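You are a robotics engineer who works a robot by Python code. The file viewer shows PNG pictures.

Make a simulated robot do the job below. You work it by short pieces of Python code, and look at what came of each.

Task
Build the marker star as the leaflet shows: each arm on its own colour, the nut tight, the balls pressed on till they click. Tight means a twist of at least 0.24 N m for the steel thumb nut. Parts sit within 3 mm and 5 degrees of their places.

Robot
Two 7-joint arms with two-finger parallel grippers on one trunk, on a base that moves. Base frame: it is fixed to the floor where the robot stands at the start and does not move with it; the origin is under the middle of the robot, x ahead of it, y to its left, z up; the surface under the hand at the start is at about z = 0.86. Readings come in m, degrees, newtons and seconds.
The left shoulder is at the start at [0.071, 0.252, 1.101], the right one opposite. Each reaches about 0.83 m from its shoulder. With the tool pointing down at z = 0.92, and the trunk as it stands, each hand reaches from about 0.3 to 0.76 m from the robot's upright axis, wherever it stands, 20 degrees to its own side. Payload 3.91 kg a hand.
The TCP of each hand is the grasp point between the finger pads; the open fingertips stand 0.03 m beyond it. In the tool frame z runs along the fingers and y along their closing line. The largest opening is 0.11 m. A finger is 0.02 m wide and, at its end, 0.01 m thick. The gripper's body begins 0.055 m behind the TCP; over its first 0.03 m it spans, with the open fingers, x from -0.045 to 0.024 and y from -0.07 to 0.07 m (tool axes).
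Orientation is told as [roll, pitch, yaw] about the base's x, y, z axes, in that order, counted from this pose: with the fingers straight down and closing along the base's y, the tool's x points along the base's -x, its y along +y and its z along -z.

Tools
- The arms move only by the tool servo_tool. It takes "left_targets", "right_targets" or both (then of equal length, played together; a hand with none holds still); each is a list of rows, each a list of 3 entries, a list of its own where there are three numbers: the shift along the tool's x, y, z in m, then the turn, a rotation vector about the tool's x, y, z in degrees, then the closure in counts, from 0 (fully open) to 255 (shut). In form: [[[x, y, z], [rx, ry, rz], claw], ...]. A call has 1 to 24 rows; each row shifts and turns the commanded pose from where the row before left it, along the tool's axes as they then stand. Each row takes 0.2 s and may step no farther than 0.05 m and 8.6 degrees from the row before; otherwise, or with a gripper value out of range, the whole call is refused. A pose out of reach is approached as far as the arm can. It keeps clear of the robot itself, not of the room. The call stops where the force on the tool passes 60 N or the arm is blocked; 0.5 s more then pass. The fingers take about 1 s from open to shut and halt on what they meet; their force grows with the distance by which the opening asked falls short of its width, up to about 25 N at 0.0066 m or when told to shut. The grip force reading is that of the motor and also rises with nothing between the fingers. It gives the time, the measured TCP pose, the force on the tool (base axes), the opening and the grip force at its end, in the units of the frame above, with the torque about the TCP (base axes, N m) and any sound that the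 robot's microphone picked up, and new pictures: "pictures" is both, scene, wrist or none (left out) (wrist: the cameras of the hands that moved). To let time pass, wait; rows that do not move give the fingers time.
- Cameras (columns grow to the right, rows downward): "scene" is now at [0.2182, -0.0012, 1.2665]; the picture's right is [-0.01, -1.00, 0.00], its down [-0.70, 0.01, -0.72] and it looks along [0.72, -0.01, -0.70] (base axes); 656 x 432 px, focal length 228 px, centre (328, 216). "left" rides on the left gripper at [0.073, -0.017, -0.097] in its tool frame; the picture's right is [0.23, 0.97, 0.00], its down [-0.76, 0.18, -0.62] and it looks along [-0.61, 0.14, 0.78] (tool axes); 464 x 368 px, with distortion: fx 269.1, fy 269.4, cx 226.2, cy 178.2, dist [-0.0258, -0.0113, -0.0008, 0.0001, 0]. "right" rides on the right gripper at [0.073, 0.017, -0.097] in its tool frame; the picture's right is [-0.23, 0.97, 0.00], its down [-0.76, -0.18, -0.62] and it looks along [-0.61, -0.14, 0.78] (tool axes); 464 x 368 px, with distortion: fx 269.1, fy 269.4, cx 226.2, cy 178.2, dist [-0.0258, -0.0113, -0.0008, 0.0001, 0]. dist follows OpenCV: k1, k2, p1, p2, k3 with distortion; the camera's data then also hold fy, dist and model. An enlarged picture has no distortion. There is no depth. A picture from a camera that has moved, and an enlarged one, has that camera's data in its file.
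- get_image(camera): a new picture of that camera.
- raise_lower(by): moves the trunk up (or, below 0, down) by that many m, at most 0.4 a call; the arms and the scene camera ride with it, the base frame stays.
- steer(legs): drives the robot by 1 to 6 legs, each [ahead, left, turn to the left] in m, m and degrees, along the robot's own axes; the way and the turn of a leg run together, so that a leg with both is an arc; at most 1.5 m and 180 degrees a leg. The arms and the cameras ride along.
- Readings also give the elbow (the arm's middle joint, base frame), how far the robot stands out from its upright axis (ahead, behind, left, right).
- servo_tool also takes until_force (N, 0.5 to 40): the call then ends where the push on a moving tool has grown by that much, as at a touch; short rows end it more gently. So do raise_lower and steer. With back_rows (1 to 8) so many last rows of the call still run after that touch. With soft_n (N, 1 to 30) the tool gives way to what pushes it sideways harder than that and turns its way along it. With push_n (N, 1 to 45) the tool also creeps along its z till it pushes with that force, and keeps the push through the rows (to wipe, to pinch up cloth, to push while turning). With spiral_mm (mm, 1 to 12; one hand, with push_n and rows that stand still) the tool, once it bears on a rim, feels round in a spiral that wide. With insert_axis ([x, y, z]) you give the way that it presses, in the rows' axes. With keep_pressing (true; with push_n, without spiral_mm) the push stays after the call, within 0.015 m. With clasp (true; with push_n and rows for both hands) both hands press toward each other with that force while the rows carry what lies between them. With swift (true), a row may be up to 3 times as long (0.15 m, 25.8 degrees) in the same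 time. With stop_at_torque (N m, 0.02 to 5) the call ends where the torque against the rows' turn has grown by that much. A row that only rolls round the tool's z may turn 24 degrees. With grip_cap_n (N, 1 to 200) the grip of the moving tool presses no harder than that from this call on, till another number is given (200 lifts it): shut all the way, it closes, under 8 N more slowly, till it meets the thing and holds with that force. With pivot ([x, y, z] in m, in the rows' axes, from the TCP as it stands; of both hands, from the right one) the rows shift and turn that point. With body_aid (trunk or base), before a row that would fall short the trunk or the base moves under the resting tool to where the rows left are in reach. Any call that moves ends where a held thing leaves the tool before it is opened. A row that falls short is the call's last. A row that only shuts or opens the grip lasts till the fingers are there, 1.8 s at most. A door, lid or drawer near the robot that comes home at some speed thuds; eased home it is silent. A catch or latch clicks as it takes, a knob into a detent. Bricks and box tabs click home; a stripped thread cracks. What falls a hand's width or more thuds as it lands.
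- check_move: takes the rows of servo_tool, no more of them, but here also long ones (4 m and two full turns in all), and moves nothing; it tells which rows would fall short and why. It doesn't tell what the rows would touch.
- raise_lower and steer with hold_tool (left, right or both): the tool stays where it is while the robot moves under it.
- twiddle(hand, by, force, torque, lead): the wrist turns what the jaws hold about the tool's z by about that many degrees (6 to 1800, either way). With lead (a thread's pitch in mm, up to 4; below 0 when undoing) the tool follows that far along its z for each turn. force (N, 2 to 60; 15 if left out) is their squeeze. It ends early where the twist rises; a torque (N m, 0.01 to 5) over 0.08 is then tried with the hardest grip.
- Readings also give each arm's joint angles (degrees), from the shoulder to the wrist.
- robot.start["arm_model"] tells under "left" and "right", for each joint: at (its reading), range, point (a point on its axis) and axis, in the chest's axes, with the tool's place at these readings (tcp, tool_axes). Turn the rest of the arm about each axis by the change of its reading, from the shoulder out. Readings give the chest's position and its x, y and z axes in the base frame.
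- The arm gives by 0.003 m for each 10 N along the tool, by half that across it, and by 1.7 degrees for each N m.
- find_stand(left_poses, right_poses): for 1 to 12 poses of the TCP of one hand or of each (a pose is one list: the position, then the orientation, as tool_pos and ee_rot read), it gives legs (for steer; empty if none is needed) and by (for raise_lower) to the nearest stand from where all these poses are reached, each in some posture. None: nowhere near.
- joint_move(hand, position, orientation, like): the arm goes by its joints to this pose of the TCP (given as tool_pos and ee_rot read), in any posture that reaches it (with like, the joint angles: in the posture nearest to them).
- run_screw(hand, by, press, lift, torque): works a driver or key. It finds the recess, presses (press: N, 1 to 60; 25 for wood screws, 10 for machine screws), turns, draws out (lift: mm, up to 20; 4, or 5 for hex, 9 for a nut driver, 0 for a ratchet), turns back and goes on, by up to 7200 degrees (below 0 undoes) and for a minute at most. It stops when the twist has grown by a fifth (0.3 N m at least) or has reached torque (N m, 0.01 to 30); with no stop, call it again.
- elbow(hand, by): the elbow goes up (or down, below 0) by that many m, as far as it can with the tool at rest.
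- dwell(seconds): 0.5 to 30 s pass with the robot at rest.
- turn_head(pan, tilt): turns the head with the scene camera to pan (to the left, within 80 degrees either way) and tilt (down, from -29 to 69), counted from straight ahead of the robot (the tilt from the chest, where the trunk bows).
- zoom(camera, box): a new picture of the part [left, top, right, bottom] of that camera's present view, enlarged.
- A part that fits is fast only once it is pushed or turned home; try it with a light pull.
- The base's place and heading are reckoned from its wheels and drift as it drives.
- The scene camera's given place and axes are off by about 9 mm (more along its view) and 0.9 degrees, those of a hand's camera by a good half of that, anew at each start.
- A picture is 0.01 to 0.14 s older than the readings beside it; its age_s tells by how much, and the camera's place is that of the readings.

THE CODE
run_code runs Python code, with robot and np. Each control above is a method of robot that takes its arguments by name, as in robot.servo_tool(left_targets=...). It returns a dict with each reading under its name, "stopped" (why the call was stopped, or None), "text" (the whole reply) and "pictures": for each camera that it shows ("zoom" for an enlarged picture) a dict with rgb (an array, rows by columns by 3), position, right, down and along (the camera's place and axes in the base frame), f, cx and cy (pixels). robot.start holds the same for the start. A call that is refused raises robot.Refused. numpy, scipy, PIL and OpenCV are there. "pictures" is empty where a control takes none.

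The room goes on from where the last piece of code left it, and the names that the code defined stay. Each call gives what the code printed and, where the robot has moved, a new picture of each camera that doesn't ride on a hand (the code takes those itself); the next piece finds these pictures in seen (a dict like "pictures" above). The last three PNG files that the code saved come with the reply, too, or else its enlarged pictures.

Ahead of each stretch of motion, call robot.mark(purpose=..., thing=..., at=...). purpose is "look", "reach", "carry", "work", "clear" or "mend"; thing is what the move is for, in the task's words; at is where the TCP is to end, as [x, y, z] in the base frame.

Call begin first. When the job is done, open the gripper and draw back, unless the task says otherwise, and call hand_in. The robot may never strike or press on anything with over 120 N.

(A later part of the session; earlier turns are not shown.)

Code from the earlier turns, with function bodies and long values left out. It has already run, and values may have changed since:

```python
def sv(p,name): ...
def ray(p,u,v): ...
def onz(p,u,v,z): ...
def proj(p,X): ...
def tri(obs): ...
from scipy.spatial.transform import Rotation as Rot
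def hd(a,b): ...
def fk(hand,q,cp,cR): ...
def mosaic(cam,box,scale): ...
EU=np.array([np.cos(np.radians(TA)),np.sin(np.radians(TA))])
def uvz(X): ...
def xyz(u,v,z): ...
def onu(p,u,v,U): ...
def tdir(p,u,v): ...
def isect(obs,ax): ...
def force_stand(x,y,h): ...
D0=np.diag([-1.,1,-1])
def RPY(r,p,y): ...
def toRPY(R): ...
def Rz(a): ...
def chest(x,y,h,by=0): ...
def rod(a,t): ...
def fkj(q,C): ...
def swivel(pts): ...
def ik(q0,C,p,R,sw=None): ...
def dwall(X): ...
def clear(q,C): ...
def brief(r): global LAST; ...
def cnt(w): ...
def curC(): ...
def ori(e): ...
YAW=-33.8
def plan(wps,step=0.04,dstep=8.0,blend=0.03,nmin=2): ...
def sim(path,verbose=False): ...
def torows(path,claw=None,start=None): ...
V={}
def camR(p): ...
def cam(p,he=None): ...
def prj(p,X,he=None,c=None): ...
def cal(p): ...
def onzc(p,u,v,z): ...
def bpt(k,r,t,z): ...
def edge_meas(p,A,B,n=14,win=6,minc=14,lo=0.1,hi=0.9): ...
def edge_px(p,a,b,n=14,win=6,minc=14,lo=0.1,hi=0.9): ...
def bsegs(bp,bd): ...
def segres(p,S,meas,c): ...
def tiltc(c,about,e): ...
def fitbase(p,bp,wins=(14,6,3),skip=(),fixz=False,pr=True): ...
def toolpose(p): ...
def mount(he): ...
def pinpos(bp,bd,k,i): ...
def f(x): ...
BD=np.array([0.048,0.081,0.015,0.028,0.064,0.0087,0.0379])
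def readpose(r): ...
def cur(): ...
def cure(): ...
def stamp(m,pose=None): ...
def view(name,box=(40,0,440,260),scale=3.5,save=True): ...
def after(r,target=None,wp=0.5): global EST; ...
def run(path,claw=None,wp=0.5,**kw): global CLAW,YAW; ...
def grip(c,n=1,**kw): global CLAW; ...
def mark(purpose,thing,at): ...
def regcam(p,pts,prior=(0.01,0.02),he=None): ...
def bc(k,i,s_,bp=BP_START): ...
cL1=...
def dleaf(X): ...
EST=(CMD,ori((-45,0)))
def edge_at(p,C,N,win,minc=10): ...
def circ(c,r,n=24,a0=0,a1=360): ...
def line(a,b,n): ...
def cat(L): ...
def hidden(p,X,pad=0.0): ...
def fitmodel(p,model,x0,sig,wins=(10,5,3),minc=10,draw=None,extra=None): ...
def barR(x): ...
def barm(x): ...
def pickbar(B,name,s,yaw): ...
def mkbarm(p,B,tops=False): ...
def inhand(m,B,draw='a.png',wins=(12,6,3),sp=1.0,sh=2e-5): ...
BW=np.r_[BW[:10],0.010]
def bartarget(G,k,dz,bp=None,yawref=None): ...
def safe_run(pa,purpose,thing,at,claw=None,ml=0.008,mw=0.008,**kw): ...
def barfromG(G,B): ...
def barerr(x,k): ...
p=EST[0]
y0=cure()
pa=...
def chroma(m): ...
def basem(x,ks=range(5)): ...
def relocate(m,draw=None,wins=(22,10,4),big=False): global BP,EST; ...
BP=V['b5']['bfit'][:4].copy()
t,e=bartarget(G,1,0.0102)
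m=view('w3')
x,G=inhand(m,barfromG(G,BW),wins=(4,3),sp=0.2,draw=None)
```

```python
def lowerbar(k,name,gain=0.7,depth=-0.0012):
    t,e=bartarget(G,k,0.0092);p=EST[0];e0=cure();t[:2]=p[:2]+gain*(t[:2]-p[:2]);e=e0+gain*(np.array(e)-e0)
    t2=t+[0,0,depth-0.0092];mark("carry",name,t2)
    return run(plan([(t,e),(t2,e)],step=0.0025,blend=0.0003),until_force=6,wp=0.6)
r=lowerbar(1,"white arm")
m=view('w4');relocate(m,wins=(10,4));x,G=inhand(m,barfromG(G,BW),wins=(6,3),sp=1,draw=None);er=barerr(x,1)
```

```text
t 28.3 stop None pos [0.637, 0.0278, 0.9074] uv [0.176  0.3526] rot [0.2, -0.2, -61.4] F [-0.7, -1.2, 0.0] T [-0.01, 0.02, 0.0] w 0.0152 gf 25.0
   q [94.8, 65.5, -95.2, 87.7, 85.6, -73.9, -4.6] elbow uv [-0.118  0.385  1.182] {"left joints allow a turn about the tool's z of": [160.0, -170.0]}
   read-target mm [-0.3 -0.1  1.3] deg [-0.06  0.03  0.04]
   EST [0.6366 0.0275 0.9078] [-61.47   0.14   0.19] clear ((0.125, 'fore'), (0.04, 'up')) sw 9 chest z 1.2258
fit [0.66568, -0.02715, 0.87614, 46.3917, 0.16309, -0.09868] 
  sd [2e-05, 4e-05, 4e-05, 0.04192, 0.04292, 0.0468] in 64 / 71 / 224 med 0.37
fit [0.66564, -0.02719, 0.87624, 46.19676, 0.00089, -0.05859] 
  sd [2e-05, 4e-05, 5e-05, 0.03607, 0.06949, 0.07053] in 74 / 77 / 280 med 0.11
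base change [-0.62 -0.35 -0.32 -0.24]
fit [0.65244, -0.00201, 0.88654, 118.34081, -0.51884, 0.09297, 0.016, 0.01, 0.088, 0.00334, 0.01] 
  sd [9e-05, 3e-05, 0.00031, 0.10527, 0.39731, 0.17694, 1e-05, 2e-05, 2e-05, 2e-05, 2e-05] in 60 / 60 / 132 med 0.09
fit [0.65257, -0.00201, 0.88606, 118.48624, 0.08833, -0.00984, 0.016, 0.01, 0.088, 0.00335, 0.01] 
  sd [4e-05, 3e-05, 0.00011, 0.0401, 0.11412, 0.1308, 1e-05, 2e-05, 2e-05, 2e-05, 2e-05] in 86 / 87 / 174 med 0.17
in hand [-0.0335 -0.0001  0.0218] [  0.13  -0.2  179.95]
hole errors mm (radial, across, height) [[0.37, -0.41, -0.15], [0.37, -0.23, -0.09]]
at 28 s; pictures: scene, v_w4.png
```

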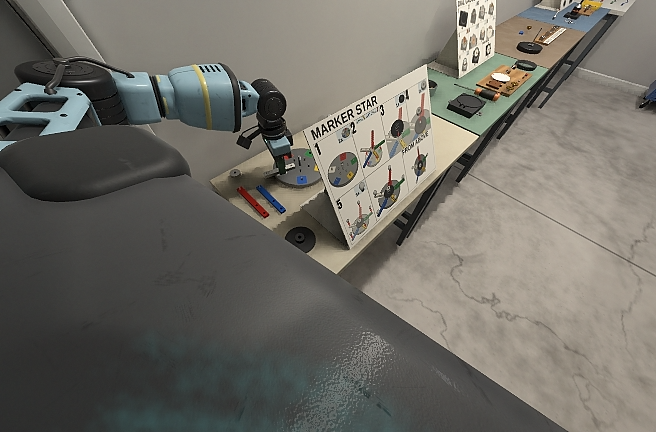

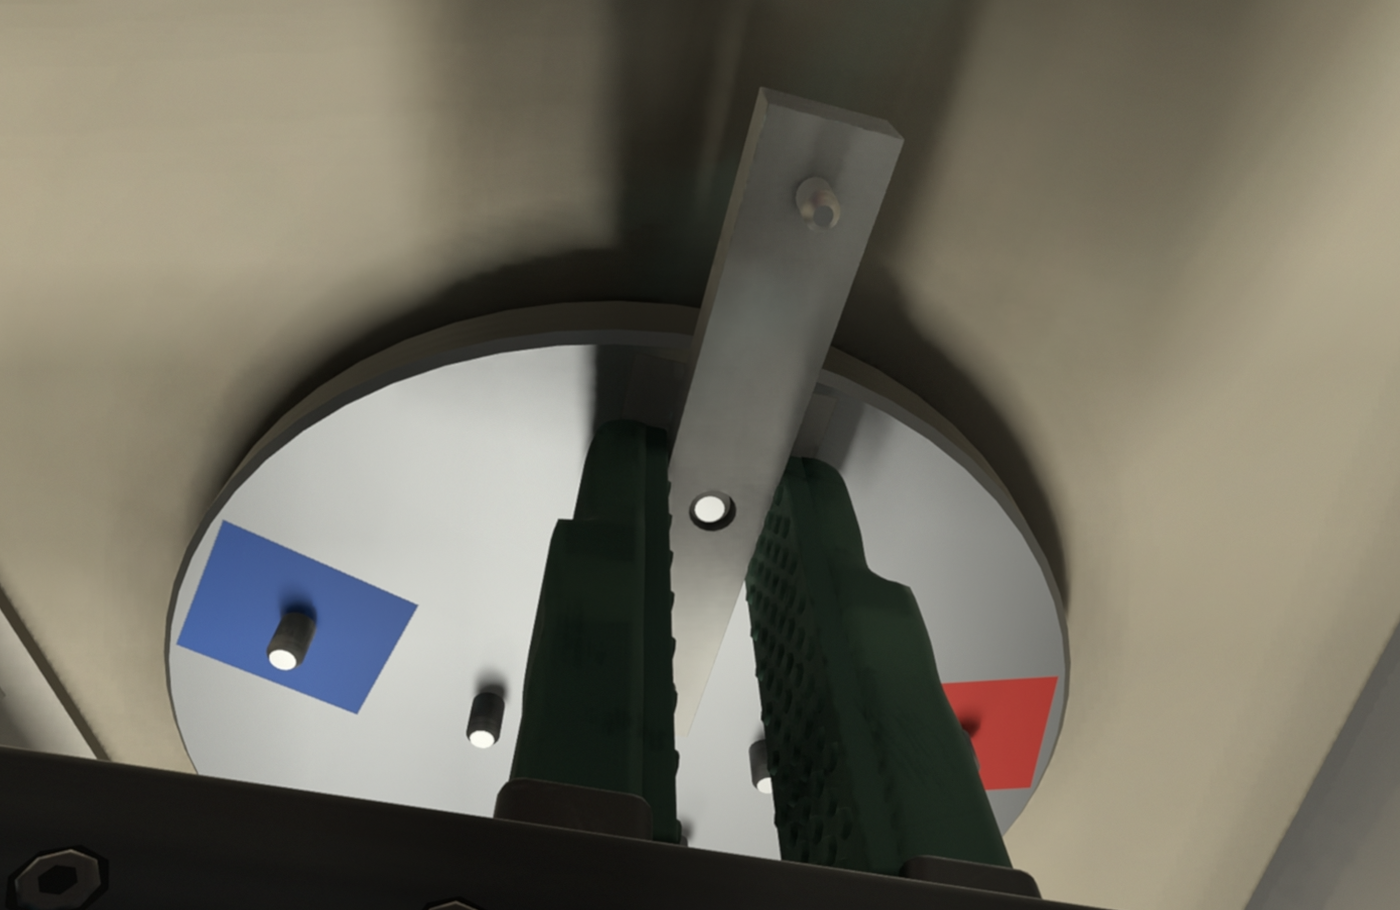

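```python
print('rim r',[np.linalg.norm(onzc(m,*uv,BP[2])-BP[:3]) for uv in [(560,345),(172,650),(1065,660)]])
def release(name,w):
    mark("clear",name,EST[0]);r=grip(cnt(w),1);after(r,np.r_[EST[0],cure()],0.6);return r
release("white arm",0.031)
a=np.array([0.4982,0.0101,0.8703]);b=np.array([0.524,0.0354,0.8703])
BB=np.r_[a,hd(a,b),0,0,0.016,0.010,0.114,0.00334,0.010]
def barhover(B,s): return B[:3]+Rz(B[3])@[s,0,0]+[0,0,0.06]
hov=barhover(BB,0.034);p=EST[0];y0=cure();y1=BB[3]-180
pa=plan([(p+[0,0,0.045],y0),(hov+[0,0,0.022],(y1,0)),(hov,(y1,0))],blend=0.02,step=0.03)
r=safe_run(pa,"reach","blue arm",hov-[0,0,0.039])
m=view('bl0')
def findbar(m,B,draw='a.png'):
    x=fitmodel(m,mkbarm(m,B),B,[.004,.004,.001,2,.05,.05,1e-5,2e-5,.002,2e-5,2e-5],wins=(18,9,4),minc=8)
    return fitmodel(m,mkbarm(m,B),x,[.004,.004,.004,2,.1,.1,1e-5,2e-5,.002,2e-5,2e-5],wins=(4,2),minc=6,draw=draw)
BB=findbar(m,BB)
```

```text
rim r [np.float64(0.08364728044537759), np.float64(0.0828708131550195), np.float64(0.0836625259023616)]
t 28.9 stop None pos [0.637, 0.0279, 0.9074] uv [0.176  0.3526] rot [0.2, -0.2, -61.4] F [-0.4, -0.7, 1.3] T [0.01, 0.02, -0.01] w 0.0314 gf 0.1
   q [94.8, 65.5, -95.2, 87.8, 85.6, -73.9, -4.6] elbow uv [-0.118  0.385  1.182] {'left_mean force': [-0.11, 0.05, 0.38], 'right_mean force': [0.06, -0.06, 0.16], "left joints allow a turn about the tool's z of": [160.0, -170.0]}
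   read-target mm [-0.2  0.1  0.8] deg [-0.03 -0.05  0.03]
   EST [0.6365 0.0275 0.9081] [-61.46   0.13   0.15] clear ((0.124, 'fore'), (0.04, 'up')) sw 9 chest z 1.2258
sim rows 13 leaf (0.057, 'fore') wall (0.025, 'fore') err 0.0 q [ 97.  77. -97. 117.  80. -76. -61.] sw 8
t 32.0 stop None pos [0.5219, 0.0337, 0.928] uv [0.0909 0.2749] rot [0.1, 0.1, -135.6] F [0.6, 0.6, 0.9] T [-0.01, 0.0, 0.03] w 0.0314 gf 0.1
   q [97.1, 76.8, -98.3, 116.8, 80.0, -75.7, -60.5] elbow uv [-0.182  0.398  1.2  ] {"left joints allow a turn about the tool's z of": [110.0, -230.0]}
   read-target mm [-0.9  0.4 -1.8] deg [ 0.02 -0.12 -0.15]
   EST [0.522  0.0341 0.9294] [-135.64   -0.05    0.03] clear ((0.057, 'fore'), (0.025, 'up')) sw 8 chest z 1.2264
fit [0.49863, 0.0089, 0.86984, 44.76195, -0.03013, -0.01141, 0.01599, 0.00999, 0.11393, 0.0034, 0.01] 
  sd [5e-05, 8e-05, 0.00015, 0.02353, 0.04653, 0.04854, 1e-05, 2e-05, 0.002, 1e-05, 2e-05] in 97 / 115 / 132 med 0.15
fit [0.49861, 0.00887, 0.8698, 44.74981, -0.09728, -0.0159, 0.01599, 0.00999, 0.11393, 0.00343, 0.01] 
  sd [6e-05, 9e-05, 0.00016, 0.02642, 0.07998, 0.09113, 1e-05, 2e-05, 0.002, 2e-05, 2e-05] in 100 / 114 / 132 med 0.13
at 32 s; pictures: scene, v_bl0.png, a.png
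```

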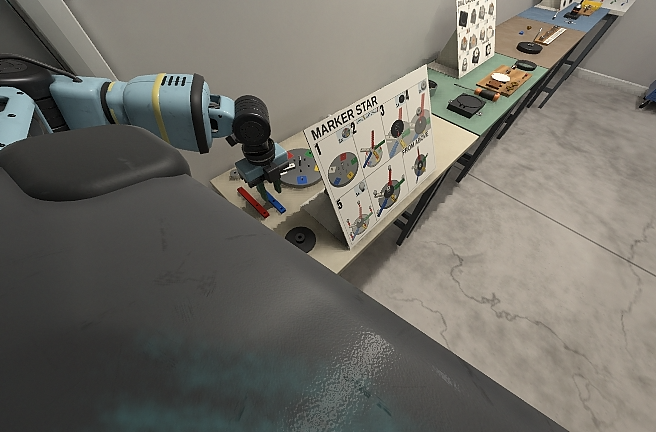

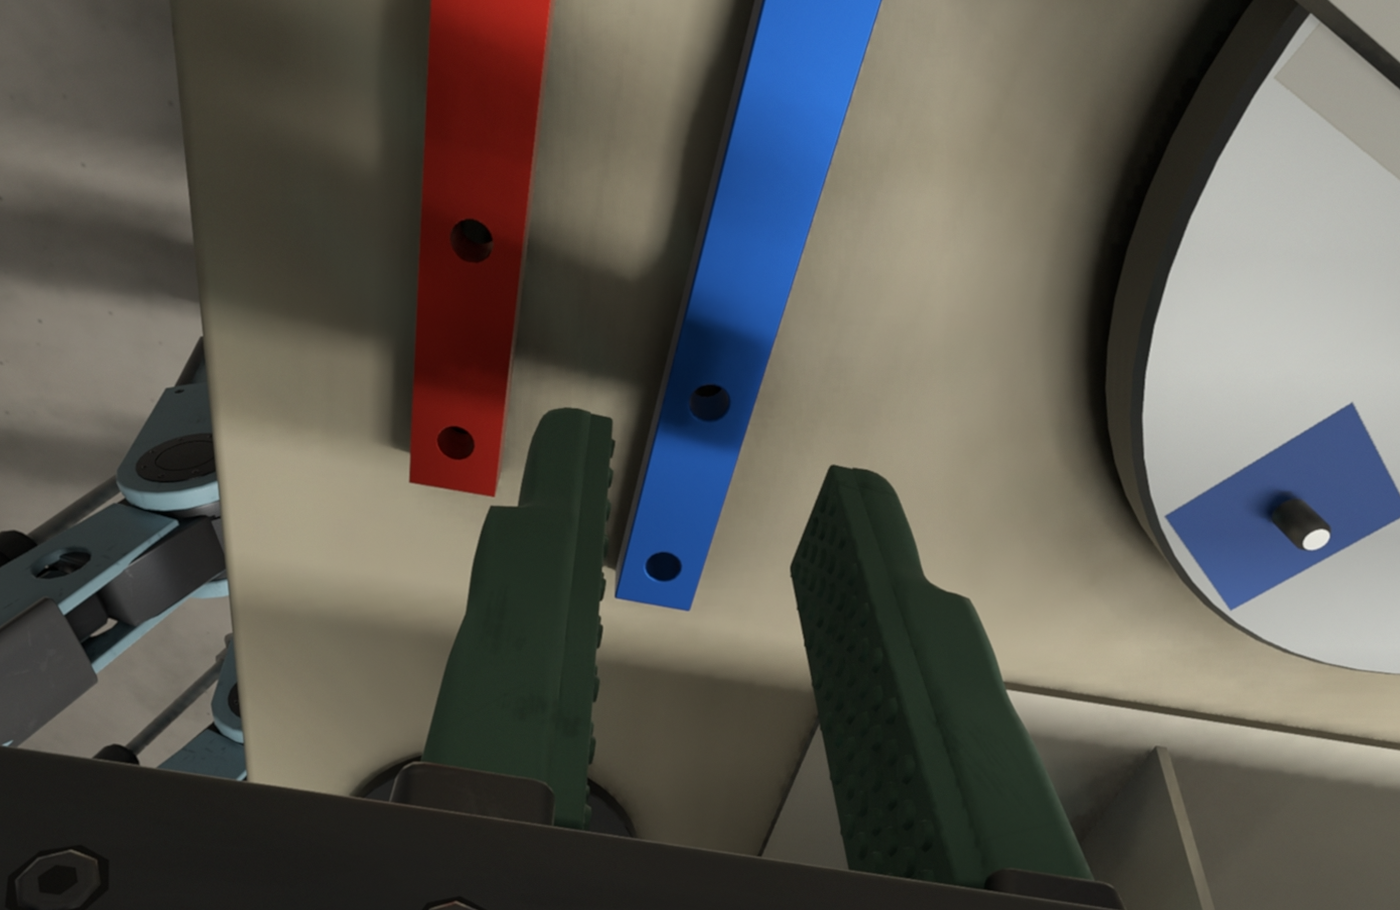

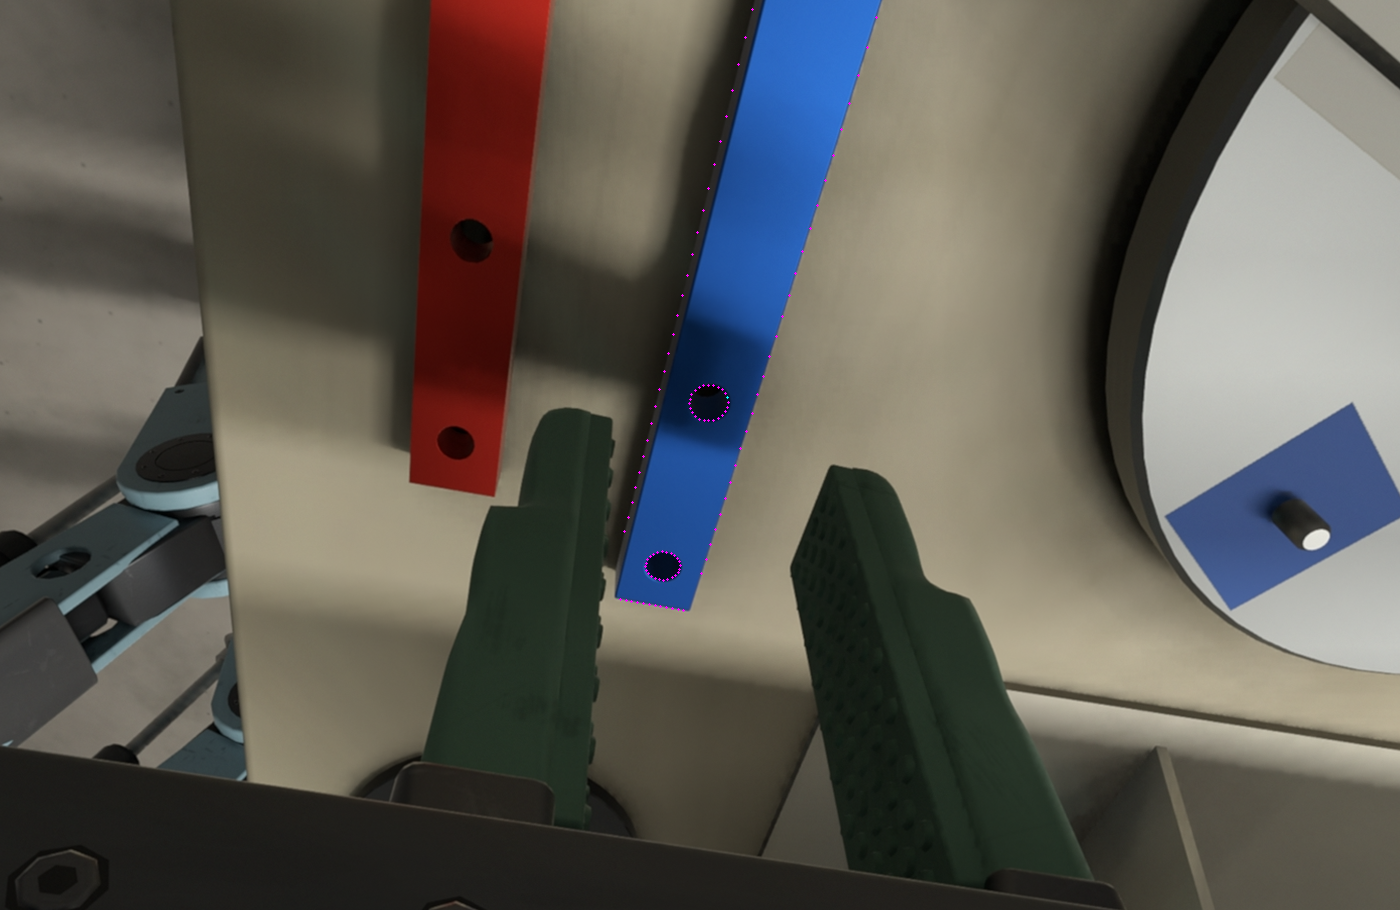

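```python
a=onzc(m,455.5,442,0.8698);b=onzc(m,472,240,0.8698)
BR=np.r_[a,hd(a,b),0,0,0.016,0.010,0.128,0.00336,0.010];BR=findbar(m,BR,None)
print('red post',np.linalg.norm(onz(cL1,877,512,0.879)[:2]-onz(cL1,602,150.5,0.87)[:2]),'blue post',np.linalg.norm(onz(cL1,698,502,0.879)[:2]-onz(cL1,441,177,0.87)[:2]))
print('rib',uvz(onzc(m,1160,748,0.862)),uvz(onu(cal(m),1205,905,0.224)))
def dseg(q,a,b):
    a=np.array(a);b=np.array(b);t=np.clip((q-a)@(b-a)/((b-a)@(b-a)),0,1);return np.linalg.norm(q-a-t*(b-a))
def dleaf(X):
    u,v,z=uvz(X);q=np.array([v,z])
    return min(np.hypot(dseg(q,[0.026,0.859],[0.18,1.127]),max(0.139-u,0,u-0.56)),np.hypot(dseg(q,[0.213,0.86],[0.14,1.07]),max(0.22-u,0,u-0.48)))
BB[4:]=[0,0,0.016,0.010,0.114,0.00336,0.010];BR[4:]=[0,0,0.016,0.010,0.128,0.00336,0.010]
r=pickbar(BB,"blue arm",0.036,BB[3]-180)
m=view('bl1',save=False);x,G=inhand(m,BB,sp=0.1,wins=(8,5,3))
t,e=bartarget(G,2,0.0135,yawref=10);p=EST[0];y0=cure()
pa=plan([(p+[0,0,0.058],y0),(np.r_[t[:2],0.952],e),(t,e)],blend=0.022,step=0.03);sim(pa)
```

```text
fit [0.48181, 0.05259, 0.87054, 46.00086, -0.00093, 0.00063, 0.016, 0.00999, 0.12799, 0.00333, 0.01] 
  sd [6e-05, 4e-05, 0.00015, 0.03934, 0.04941, 0.04991, 1e-05, 2e-05, 0.002, 1e-05, 2e-05] in 67 / 70 / 132 med 0.16
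fit [0.48184, 0.05261, 0.87061, 46.00042, 0.00903, 0.00167, 0.016, 0.00999, 0.12799, 0.00332, 0.01] 
  sd [7e-05, 4e-05, 0.00015, 0.0392, 0.09217, 0.09347, 1e-05, 2e-05, 0.002, 1e-05, 2e-05] in 75 / 76 / 132 med 0.14
red post 0.1185275105646755 blue post 0.10520276947106122
rib [0.2257 0.2089 0.862 ] [0.224  0.1996 0.9011]
t 33.3 stop None pos [0.526, 0.0349, 0.8899] uv [0.0929 0.2787] rot [0.0, 0.1, -135.2] F [0.5, -0.2, 0.9] T [0.0, 0.03, 0.02] w 0.0314 gf 0.0
   q [92.7, 74.8, -99.8, 113.3, 77.1, -70.7, -60.3] elbow uv [-0.169  0.398  1.19 ] {"left joints allow a turn about the tool's z of": [110.0, -230.0]}
   read-target mm [ 1.4  1.  -0.1] deg [ 0.06 -0.04  0.05]
   EST [0.5249 0.0347 0.891 ] [-135.23   -0.04   -0.01] clear ((0.069, 'fore'), (0.027, 'up')) sw 11 chest z 1.2264
t 34.1 stop None pos [0.5261, 0.0348, 0.8898] uv [0.093  0.2787] rot [0.0, 0.1, -135.2] F [-0.2, -0.1, 0.3] T [0.0, 0.0, 0.01] w 0.0156 gf 24.7
   q [92.7, 74.8, -99.8, 113.3, 77.1, -70.6, -60.3] elbow uv [-0.172  0.396  1.188] {'left_mean force': [0.05, -0.21, -0.01], 'right_mean force': [-0.23, 0.31, 0.06], "left joints allow a turn about the tool's z of": [110.0, -230.0]}
   read-target mm [ 0.8  0.4 -0.1] deg [ 0.03 -0.02  0.02]
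   EST [0.5252 0.0348 0.8909] [-135.22   -0.05   -0.01] clear ((0.069, 'fore'), (0.027, 'up')) sw 11 chest z 1.2264
fit [0.49855, 0.00796, 0.86917, 45.10563, -0.02205, 0.0368, 0.016, 0.01, 0.114, 0.00339, 0.01] 
  sd [7e-05, 0.00015, 0.00025, 0.03553, 0.09757, 0.18451, 1e-05, 2e-05, 2e-05, 2e-05, 2e-05] in 45 / 56 / 132 med 0.1
fit [0.49856, 0.00799, 0.86922, 45.10364, -0.02293, -0.00056, 0.016, 0.01, 0.114, 0.00339, 0.01] 
  sd [6e-05, 0.00014, 0.00025, 0.03467, 0.0971, 0.17763, 1e-05, 2e-05, 2e-05, 2e-05, 2e-05] in 47 / 58 / 162 med 0.1
in hand [-0.0378  0.0003  0.0217] [  -0.01    0.07 -179.68]
sim rows 23 leaf (0.038, 'cam') wall (0.025, 'up') err 0.0 q [ 95.  60. -93.  94.  83. -78.  78.] sw 5
at 34 s; pictures: scene, a.png
```

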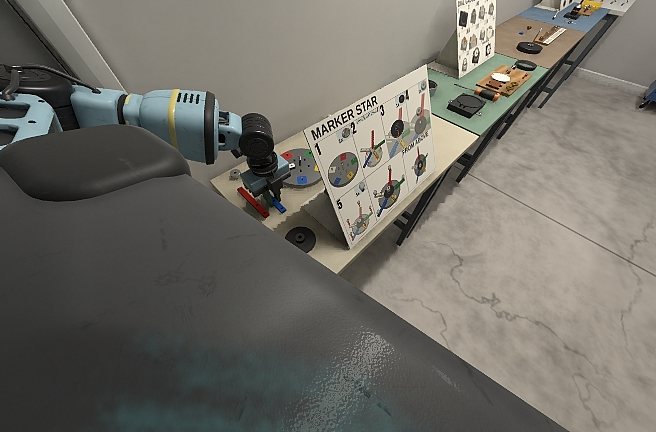

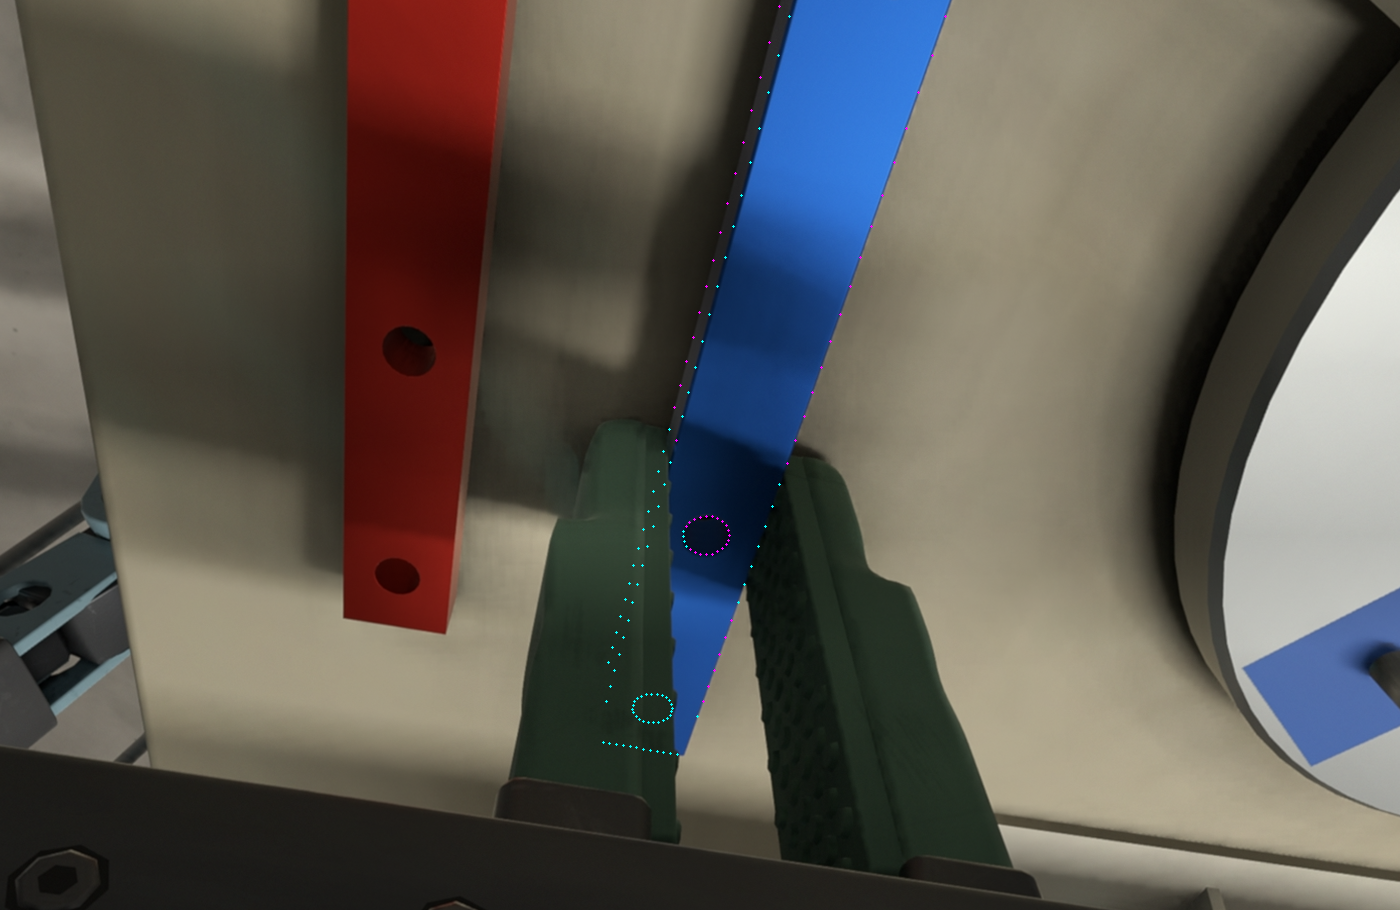

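```python
def topm(x): return barm(x)
xr=fitmodel(m,topm,BR,[.004,.004,.004,2,.05,.05,1e-5,2e-5,2e-5,2e-5,2e-5],wins=(14,5,3,2),minc=6)
x=fitmodel(m,topm,x,[.004,.004,.004,2,.05,.05,1e-5,2e-5,2e-5,2e-5,2e-5],wins=(6,4,2),minc=5)
t,R=m['T'];G=(R.T@(x[:3]-t),R.T@barR(x));print(G[0],np.round(Rot.from_matrix(D0@G[1]).as_euler('xyz',degrees=True),2), prj(m,x[:3]+barR(x)@[-0.01,-0.008,0]))
```

```text
fit [0.48113, 0.05266, 0.87017, 45.84383, -0.01399, -0.00657, 0.016, 0.00999, 0.128, 0.00334, 0.01] 
  sd [5e-05, 3e-05, 9e-05, 0.02516, 0.0454, 0.04959, 1e-05, 2e-05, 2e-05, 1e-05, 2e-05] in 93 / 93 / 124 med 0.16
fit [0.49786, 0.00627, 0.86668, 45.10848, -0.02952, 0.00116, 0.016, 0.01, 0.114, 0.00342, 0.01] 
  sd [7e-05, 0.00014, 0.00021, 0.02934, 0.04977, 0.04998, 1e-05, 2e-05, 2e-05, 2e-05, 2e-05] in 44 / 53 / 124 med 0.09
[-0.0395  0.001   0.0242] [  -0.01    0.08 -179.67] [[684.8258 751.6075]]
at 34 s; pictures: none, as the robot has not moved
```

```python
x0=x.copy();x0[:3]=[0.4988,0.0085,0.8701];x0[9]=0.00336
def rightm(x):
    X,T=cat([circ([0.036,0,0],x[9]),line([-0.01,-0.008,0],[0.1,-0.008,0],50)]);R=barR(x);return x[:3]+X@R.T,T@R.T
x=fitmodel(m,rightm,x0,[.004,.004,1e-5,2,.01,.01,1e-5,2e-5,2e-5,1e-4,2e-5],wins=(6,4,2),minc=5)
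t,R=m['T'];G=(R.T@(x[:3]-t),R.T@barR(x));print(G[0],np.round(Rot.from_matrix(D0@G[1]).as_euler('xyz',degrees=True),2), prj(m,x[:3]+barR(x)@[-0.01,-0.008,0]))
t,e=bartarget(G,2,0.0135,yawref=10);p=EST[0];y0=cure()
pa=plan([(p+[0,0,0.058],y0),(np.r_[t[:2],0.952],e),(t,e)],blend=0.022,step=0.03)
r=safe_run(pa,"carry","blue arm",bartarget(G,2,0)[0])
m=view('bl2',save=False);relocate(m,'b.png');barerr(barfromG(G,BB),2)
x,G2=inhand(m,barfromG(G,BB),wins=(3,2),sp=0.2);barerr(x,2)
```

```text
fit [0.49871, 0.00848, 0.8701, 45.11867, -0.02965, 0.00132, 0.016, 0.01, 0.114, 0.0035, 0.01] 
  sd [3e-05, 3e-05, 1e-05, 0.02616, 0.01, 0.01, 1e-05, 2e-05, 2e-05, 3e-05, 2e-05] in 52 / 54 / 74 med 0.12
[-0.0374  0.0001  0.0208] [  -0.01    0.08 -179.66] [[683.0799 756.601 ]]
sim rows 23 leaf (0.039, 'cam') wall (0.025, 'up') err 0.0 q [ 95.  60. -93.  94.  83. -77.  78.] sw 5
t 39.2 stop None pos [0.6019, -0.0386, 0.9217] uv [0.1985 0.2809] rot [-0.1, 0.3, 9.8] F [0.1, 0.2, 0.1] T [0.02, 0.03, -0.01] w 0.0156 gf 25.2
   q [95.2, 59.7, -93.5, 93.4, 83.8, -77.4, 78.0] elbow uv [-0.088  0.371  1.181] {"left joints allow a turn about the tool's z of": [250.0, -90.0]}
   read-target mm [-0.1 -0.1  1.1] deg [-0.11  0.2  -0.08]
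   EST [ 0.6012 -0.0387  0.9211] [ 9.82 -0.18 -0.05] clear ((0.043, 'cam'), (0.052, 'up')) sw 5 chest z 1.2263
fit [0.66621, -0.02617, 0.8759, 46.46943, -0.05774, -0.04667] 
  sd [7e-05, 2e-05, 7e-05, 0.03523, 0.0403, 0.04281] in 61 / 77 / 224 med 0.45
fit [0.66632, -0.02615, 0.8759, 46.42408, 0.10446, -0.11128] 
  sd [5e-05, 2e-05, 6e-05, 0.0278, 0.04566, 0.06282] in 81 / 83 / 280 med 0.12
base change [ 0.62  0.96 -0.46  0.23]
hole errors mm (radial, across, height) [[0.95, 0.83, 14.34], [0.95, 0.67, 14.49]]
fit [0.63872, -0.03187, 0.899, -169.90185, 0.1045, 0.09278, 0.016, 0.01, 0.114, 0.00337, 0.01] 
  sd [0.00017, 0.00013, 0.00034, 0.05379, 0.18252, 0.18968, 1e-05, 2e-05, 2e-05, 2e-05, 2e-05] in 37 / 51 / 132 med 0.19
fit [0.63861, -0.03195, 0.89916, -169.9794, 0.14537, 0.47235, 0.016, 0.01, 0.114, 0.00338, 0.01] 
  sd [0.00016, 0.00012, 0.00032, 0.05046, 0.18286, 0.12186, 1e-05, 2e-05, 2e-05, 2e-05, 2e-05] in 53 / 64 / 162 med 0.25
in hand [-0.0381  0.0003  0.0217] [   0.34    0.17 -179.8 ]
hole errors mm (radial, across, height) [[0.23, 0.7, 13.41], [0.22, 0.45, 13.5]]
at 39 s; pictures: scene, b.png, a.png
```

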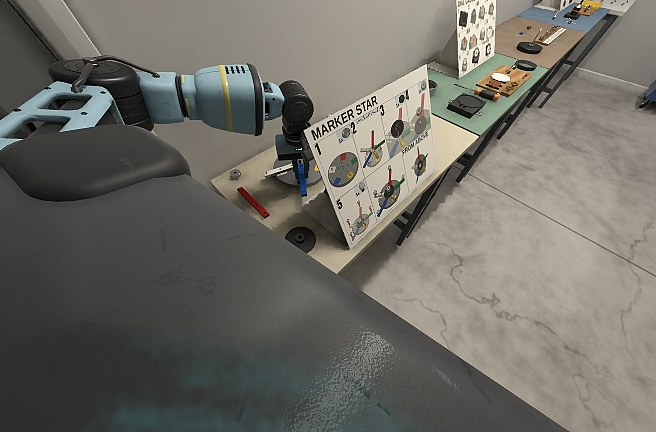

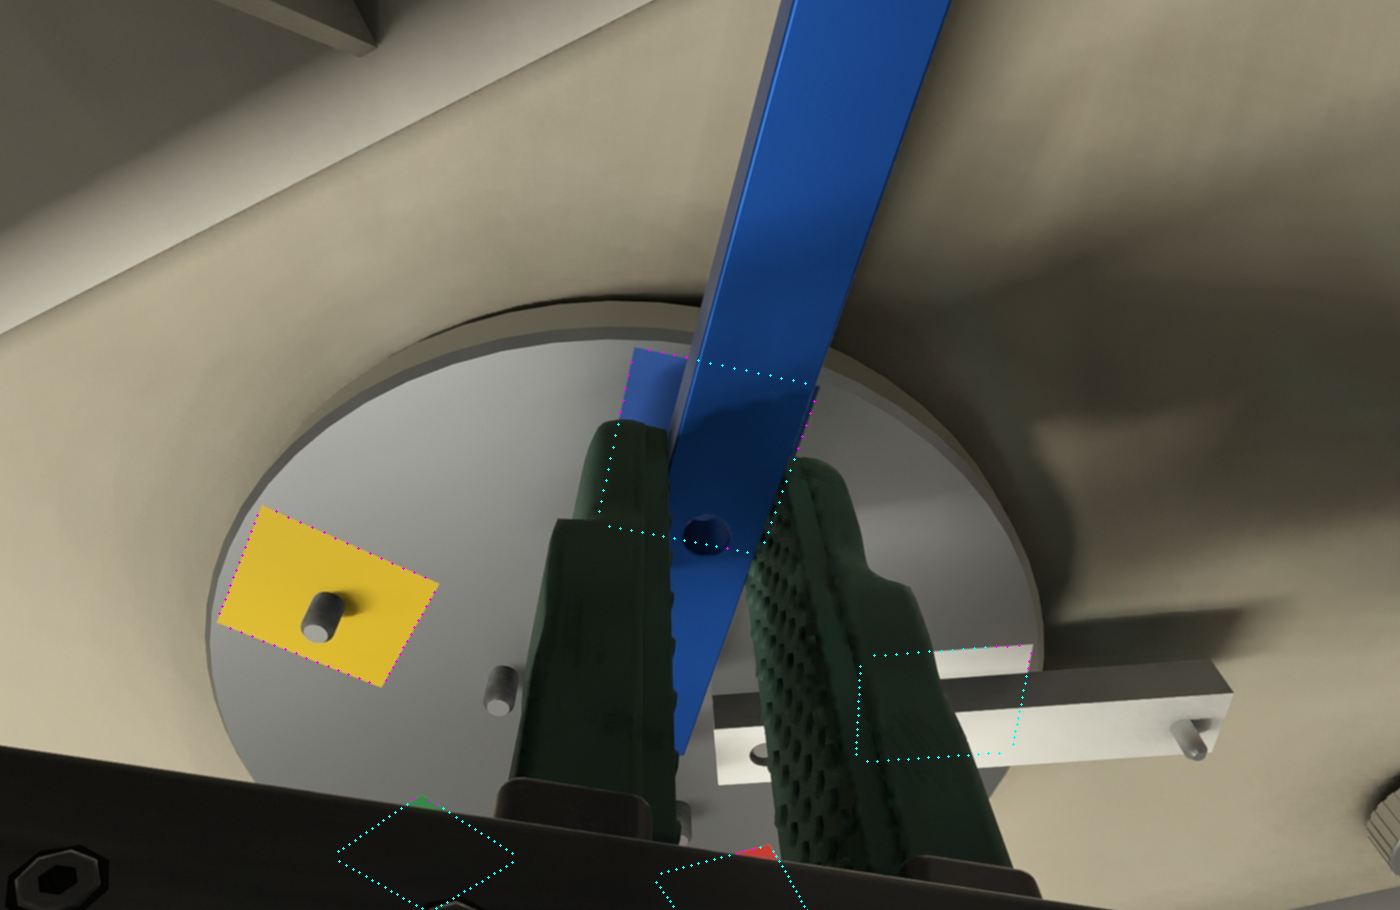

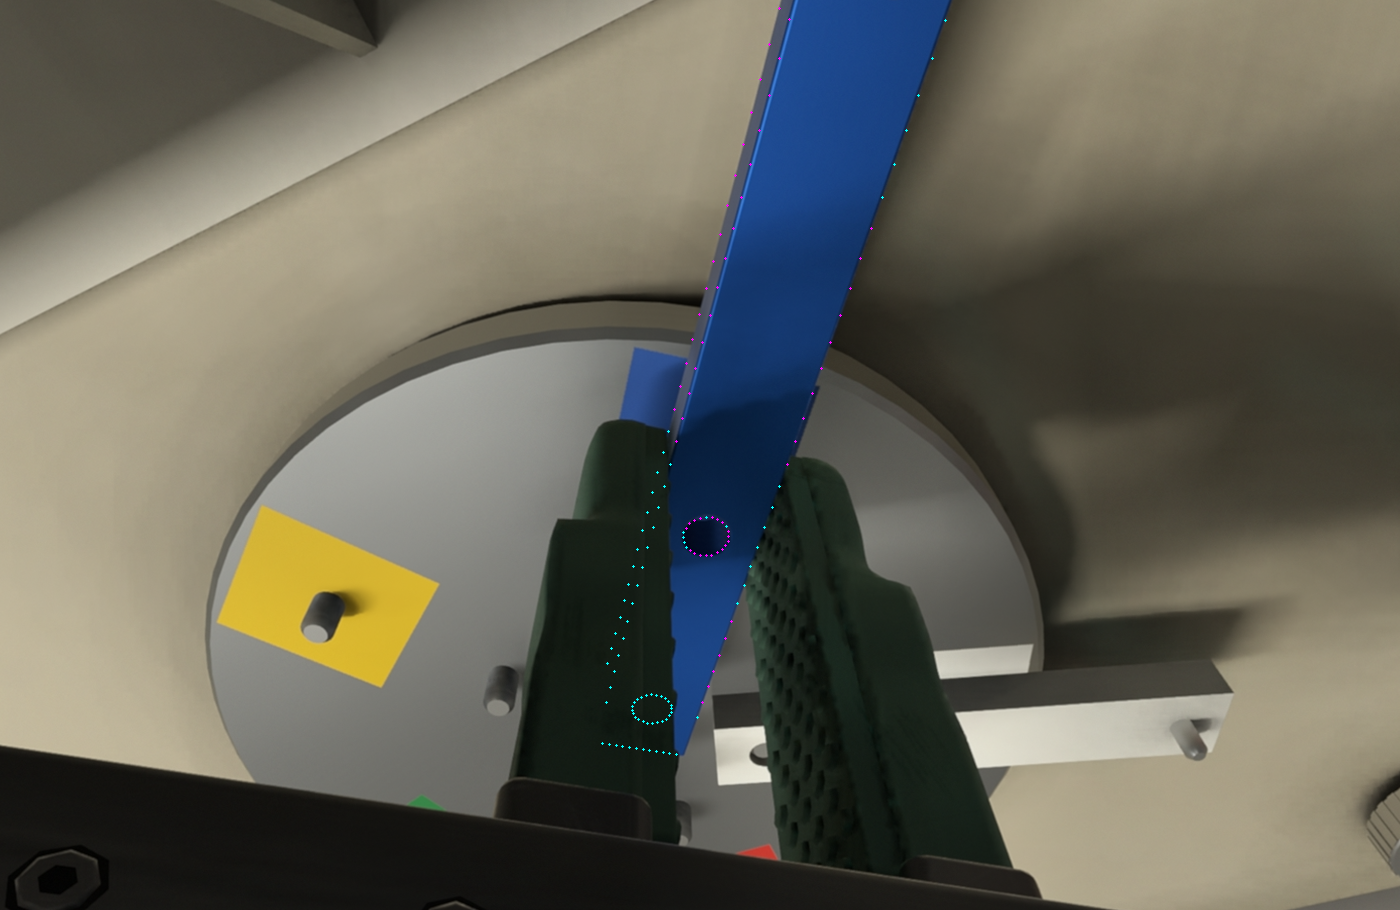

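```python
G=(0.75*G[0]+0.25*G2[0],G[1])
r=lowerbar(2,"blue arm",gain=0.85)
m=view('bl3');relocate(m,wins=(10,4));er=barerr(barfromG(G,BB),2)
```

```text
t 40.8 stop None pos [0.6026, -0.0377, 0.9073] uv [0.1984 0.282 ] rot [-0.2, -0.4, 10.3] F [2.9, 0.1, 1.5] T [0.03, -0.04, 0.01] w 0.0156 gf 25.5
   q [95.1, 59.4, -96.0, 93.0, 83.0, -74.5, 78.9] elbow uv [-0.086  0.37   1.18 ] {"left joints allow a turn about the tool's z of": [250.0, -90.0]}
   read-target mm [ 0.2 -0.3  1.6] deg [-0.1  -0.53  0.13]
   EST [ 0.6018 -0.0382  0.9063] [10.1   0.09 -0.1 ] clear ((0.04, 'cam'), (0.052, 'up')) sw 7 chest z 1.2268
fit [0.66579, -0.02687, 0.87621, 46.07068, 0.00694, -0.00839] 
  sd [0.00014, 3e-05, 0.00012, 0.08834, 0.04837, 0.04522] in 56 / 64 / 224 med 0.11
fit [0.66642, -0.02697, 0.87549, 46.21919, 0.13601, 0.25432] 
  sd [5e-05, 2e-05, 6e-05, 0.03259, 0.0571, 0.07714] in 71 / 72 / 280 med 0.11
base change [ 0.33 -0.8  -0.01 -0.2 ]
hole errors mm (radial, across, height) [[0.0, -0.4, -0.3], [0.0, -0.26, -0.54]]
at 41 s; pictures: scene, v_bl3.png
```

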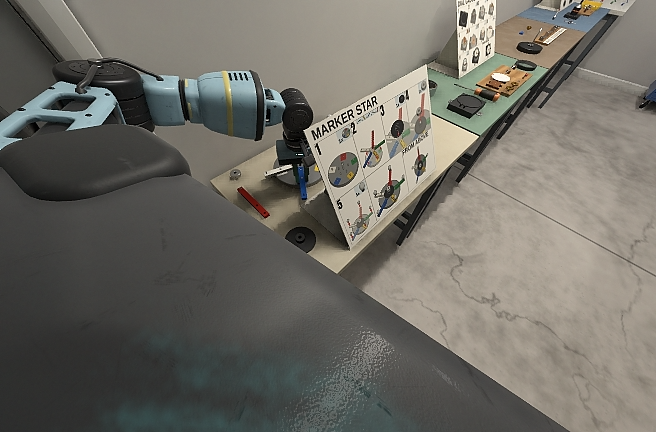

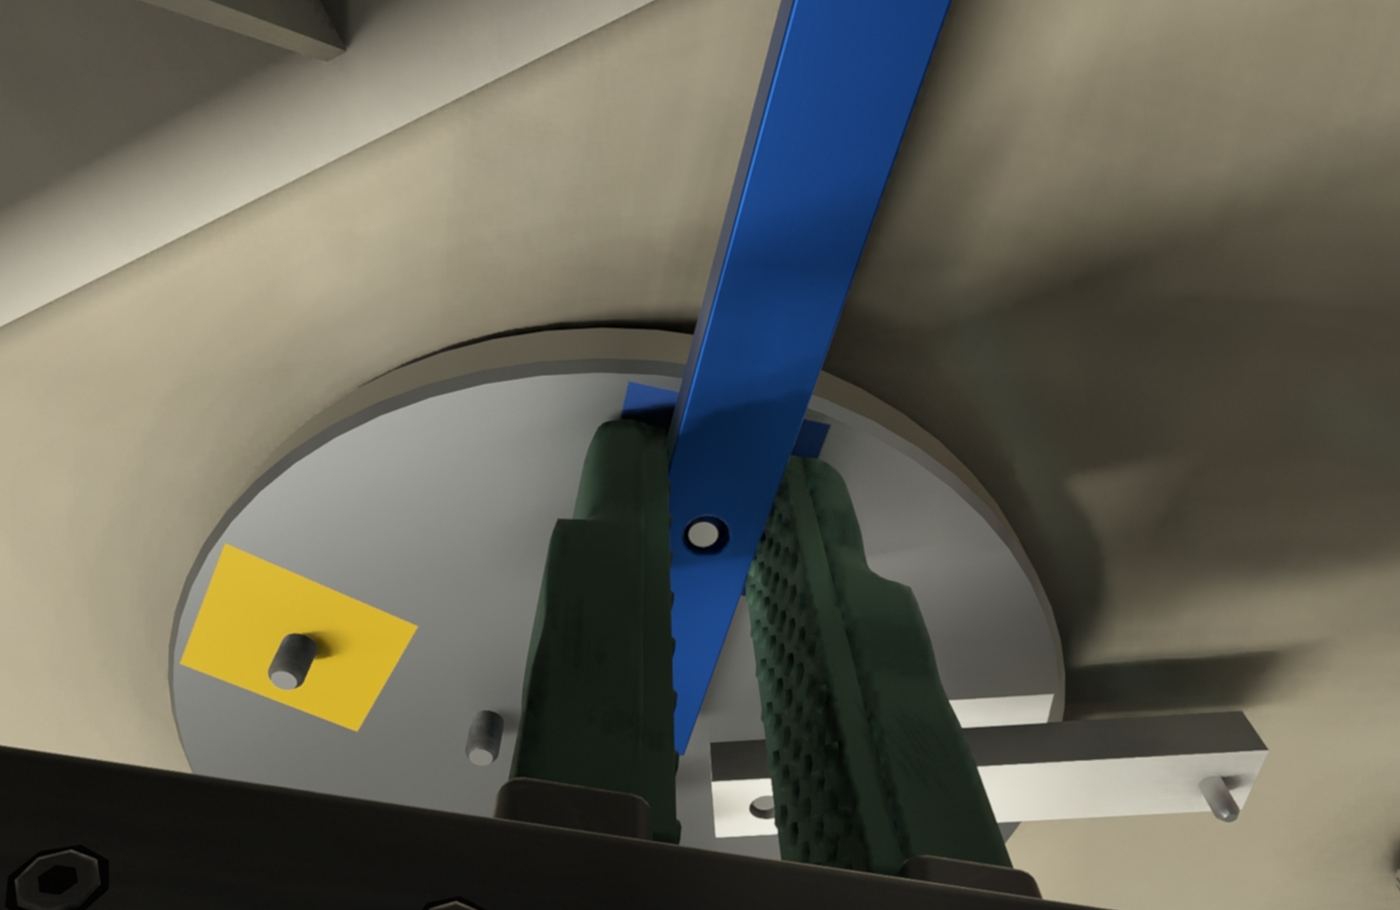

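```python
release("blue arm",0.031)
m=view('bl4');
hov=barhover(BR,0.03);p=EST[0];y0=cure();y1=BR[3]
pa=plan([(p+[0,0,0.045],y0),(hov+[0,0,0.022],(y1,0)),(hov,(y1,0))],blend=0.02,step=0.03)
r=safe_run(pa,"reach","red arm",hov-[0,0,0.039])
m=view('r0',save=False);BR=findbar(m,BR)
z=robot.zoom(camera='scene',box=[230,145,340,217])['pictures']['zoom'];sv(z,'b.png')
```

```text
t 41.4 stop None pos [0.6003, -0.0384, 0.9059] uv [0.1973 0.2799] rot [0.0, 0.1, 10.2] F [-0.9, 0.2, 1.4] T [0.01, 0.05, -0.03] w 0.0305 gf 0.1
   q [95.0, 59.3, -96.0, 92.7, 83.5, -74.7, 78.6] elbow uv [-0.085  0.369  1.182] {'left_mean force': [0.97, 0.32, 1.69], 'right_mean force': [-0.36, 0.11, -0.05], "left joints allow a turn about the tool's z of": [250.0, -90.0]}
   read-target mm [-1.9 -0.  -0.3] deg [0.12 0.44 0.09]
   EST [ 0.601  -0.0382  0.9061] [10.14  0.15 -0.2 ] clear ((0.04, 'cam'), (0.053, 'up')) sw 7 chest z 1.2268
sim rows 9 leaf (0.035, 'cam') wall (0.022, 'up') err 0.0 q [ 95.  85. -97. 122.  79. -75. 119.] sw 9
t 43.6 stop None pos [0.5034, 0.0757, 0.9309] uv [0.048  0.2913] rot [0.2, 0.1, 46.0] F [-0.5, 0.7, -0.2] T [0.03, -0.01, 0.0] w 0.0305 gf 0.0
   q [91.5, 84.7, -93.5, 121.8, 79.2, -75.5, 118.5] elbow uv [-0.231  0.401  1.205] {"left joints allow a turn about the tool's z of": [290.0, -50.0]}
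   read-target mm [0.1 1.2 0.7] deg [ 0.04  0.17 -0.01]
   EST [0.5027 0.0748 0.931 ] [45.99 -0.04  0.07] clear ((0.08, 'cam'), (0.022, 'up')) sw 9 chest z 1.2268
fit [0.4815, 0.05307, 0.87036, 45.84222, 0.01102, -0.00278, 0.016, 0.00999, 0.12687, 0.00333, 0.01] 
  sd [2e-05, 4e-05, 0.00013, 0.02446, 0.04799, 0.04872, 1e-05, 2e-05, 0.00021, 1e-05, 2e-05] in 101 / 101 / 132 med 0.11
fit [0.48149, 0.05306, 0.87038, 45.83406, 0.03931, -0.01482, 0.016, 0.00998, 0.12678, 0.00332, 0.01] 
  sd [2e-05, 5e-05, 0.00014, 0.028, 0.08718, 0.08953, 1e-05, 2e-05, 0.00025, 1e-05, 2e-05] in 105 / 105 / 132 med 0.09
at 44 s; pictures: scene, v_bl4.png, a.png, b.png
```

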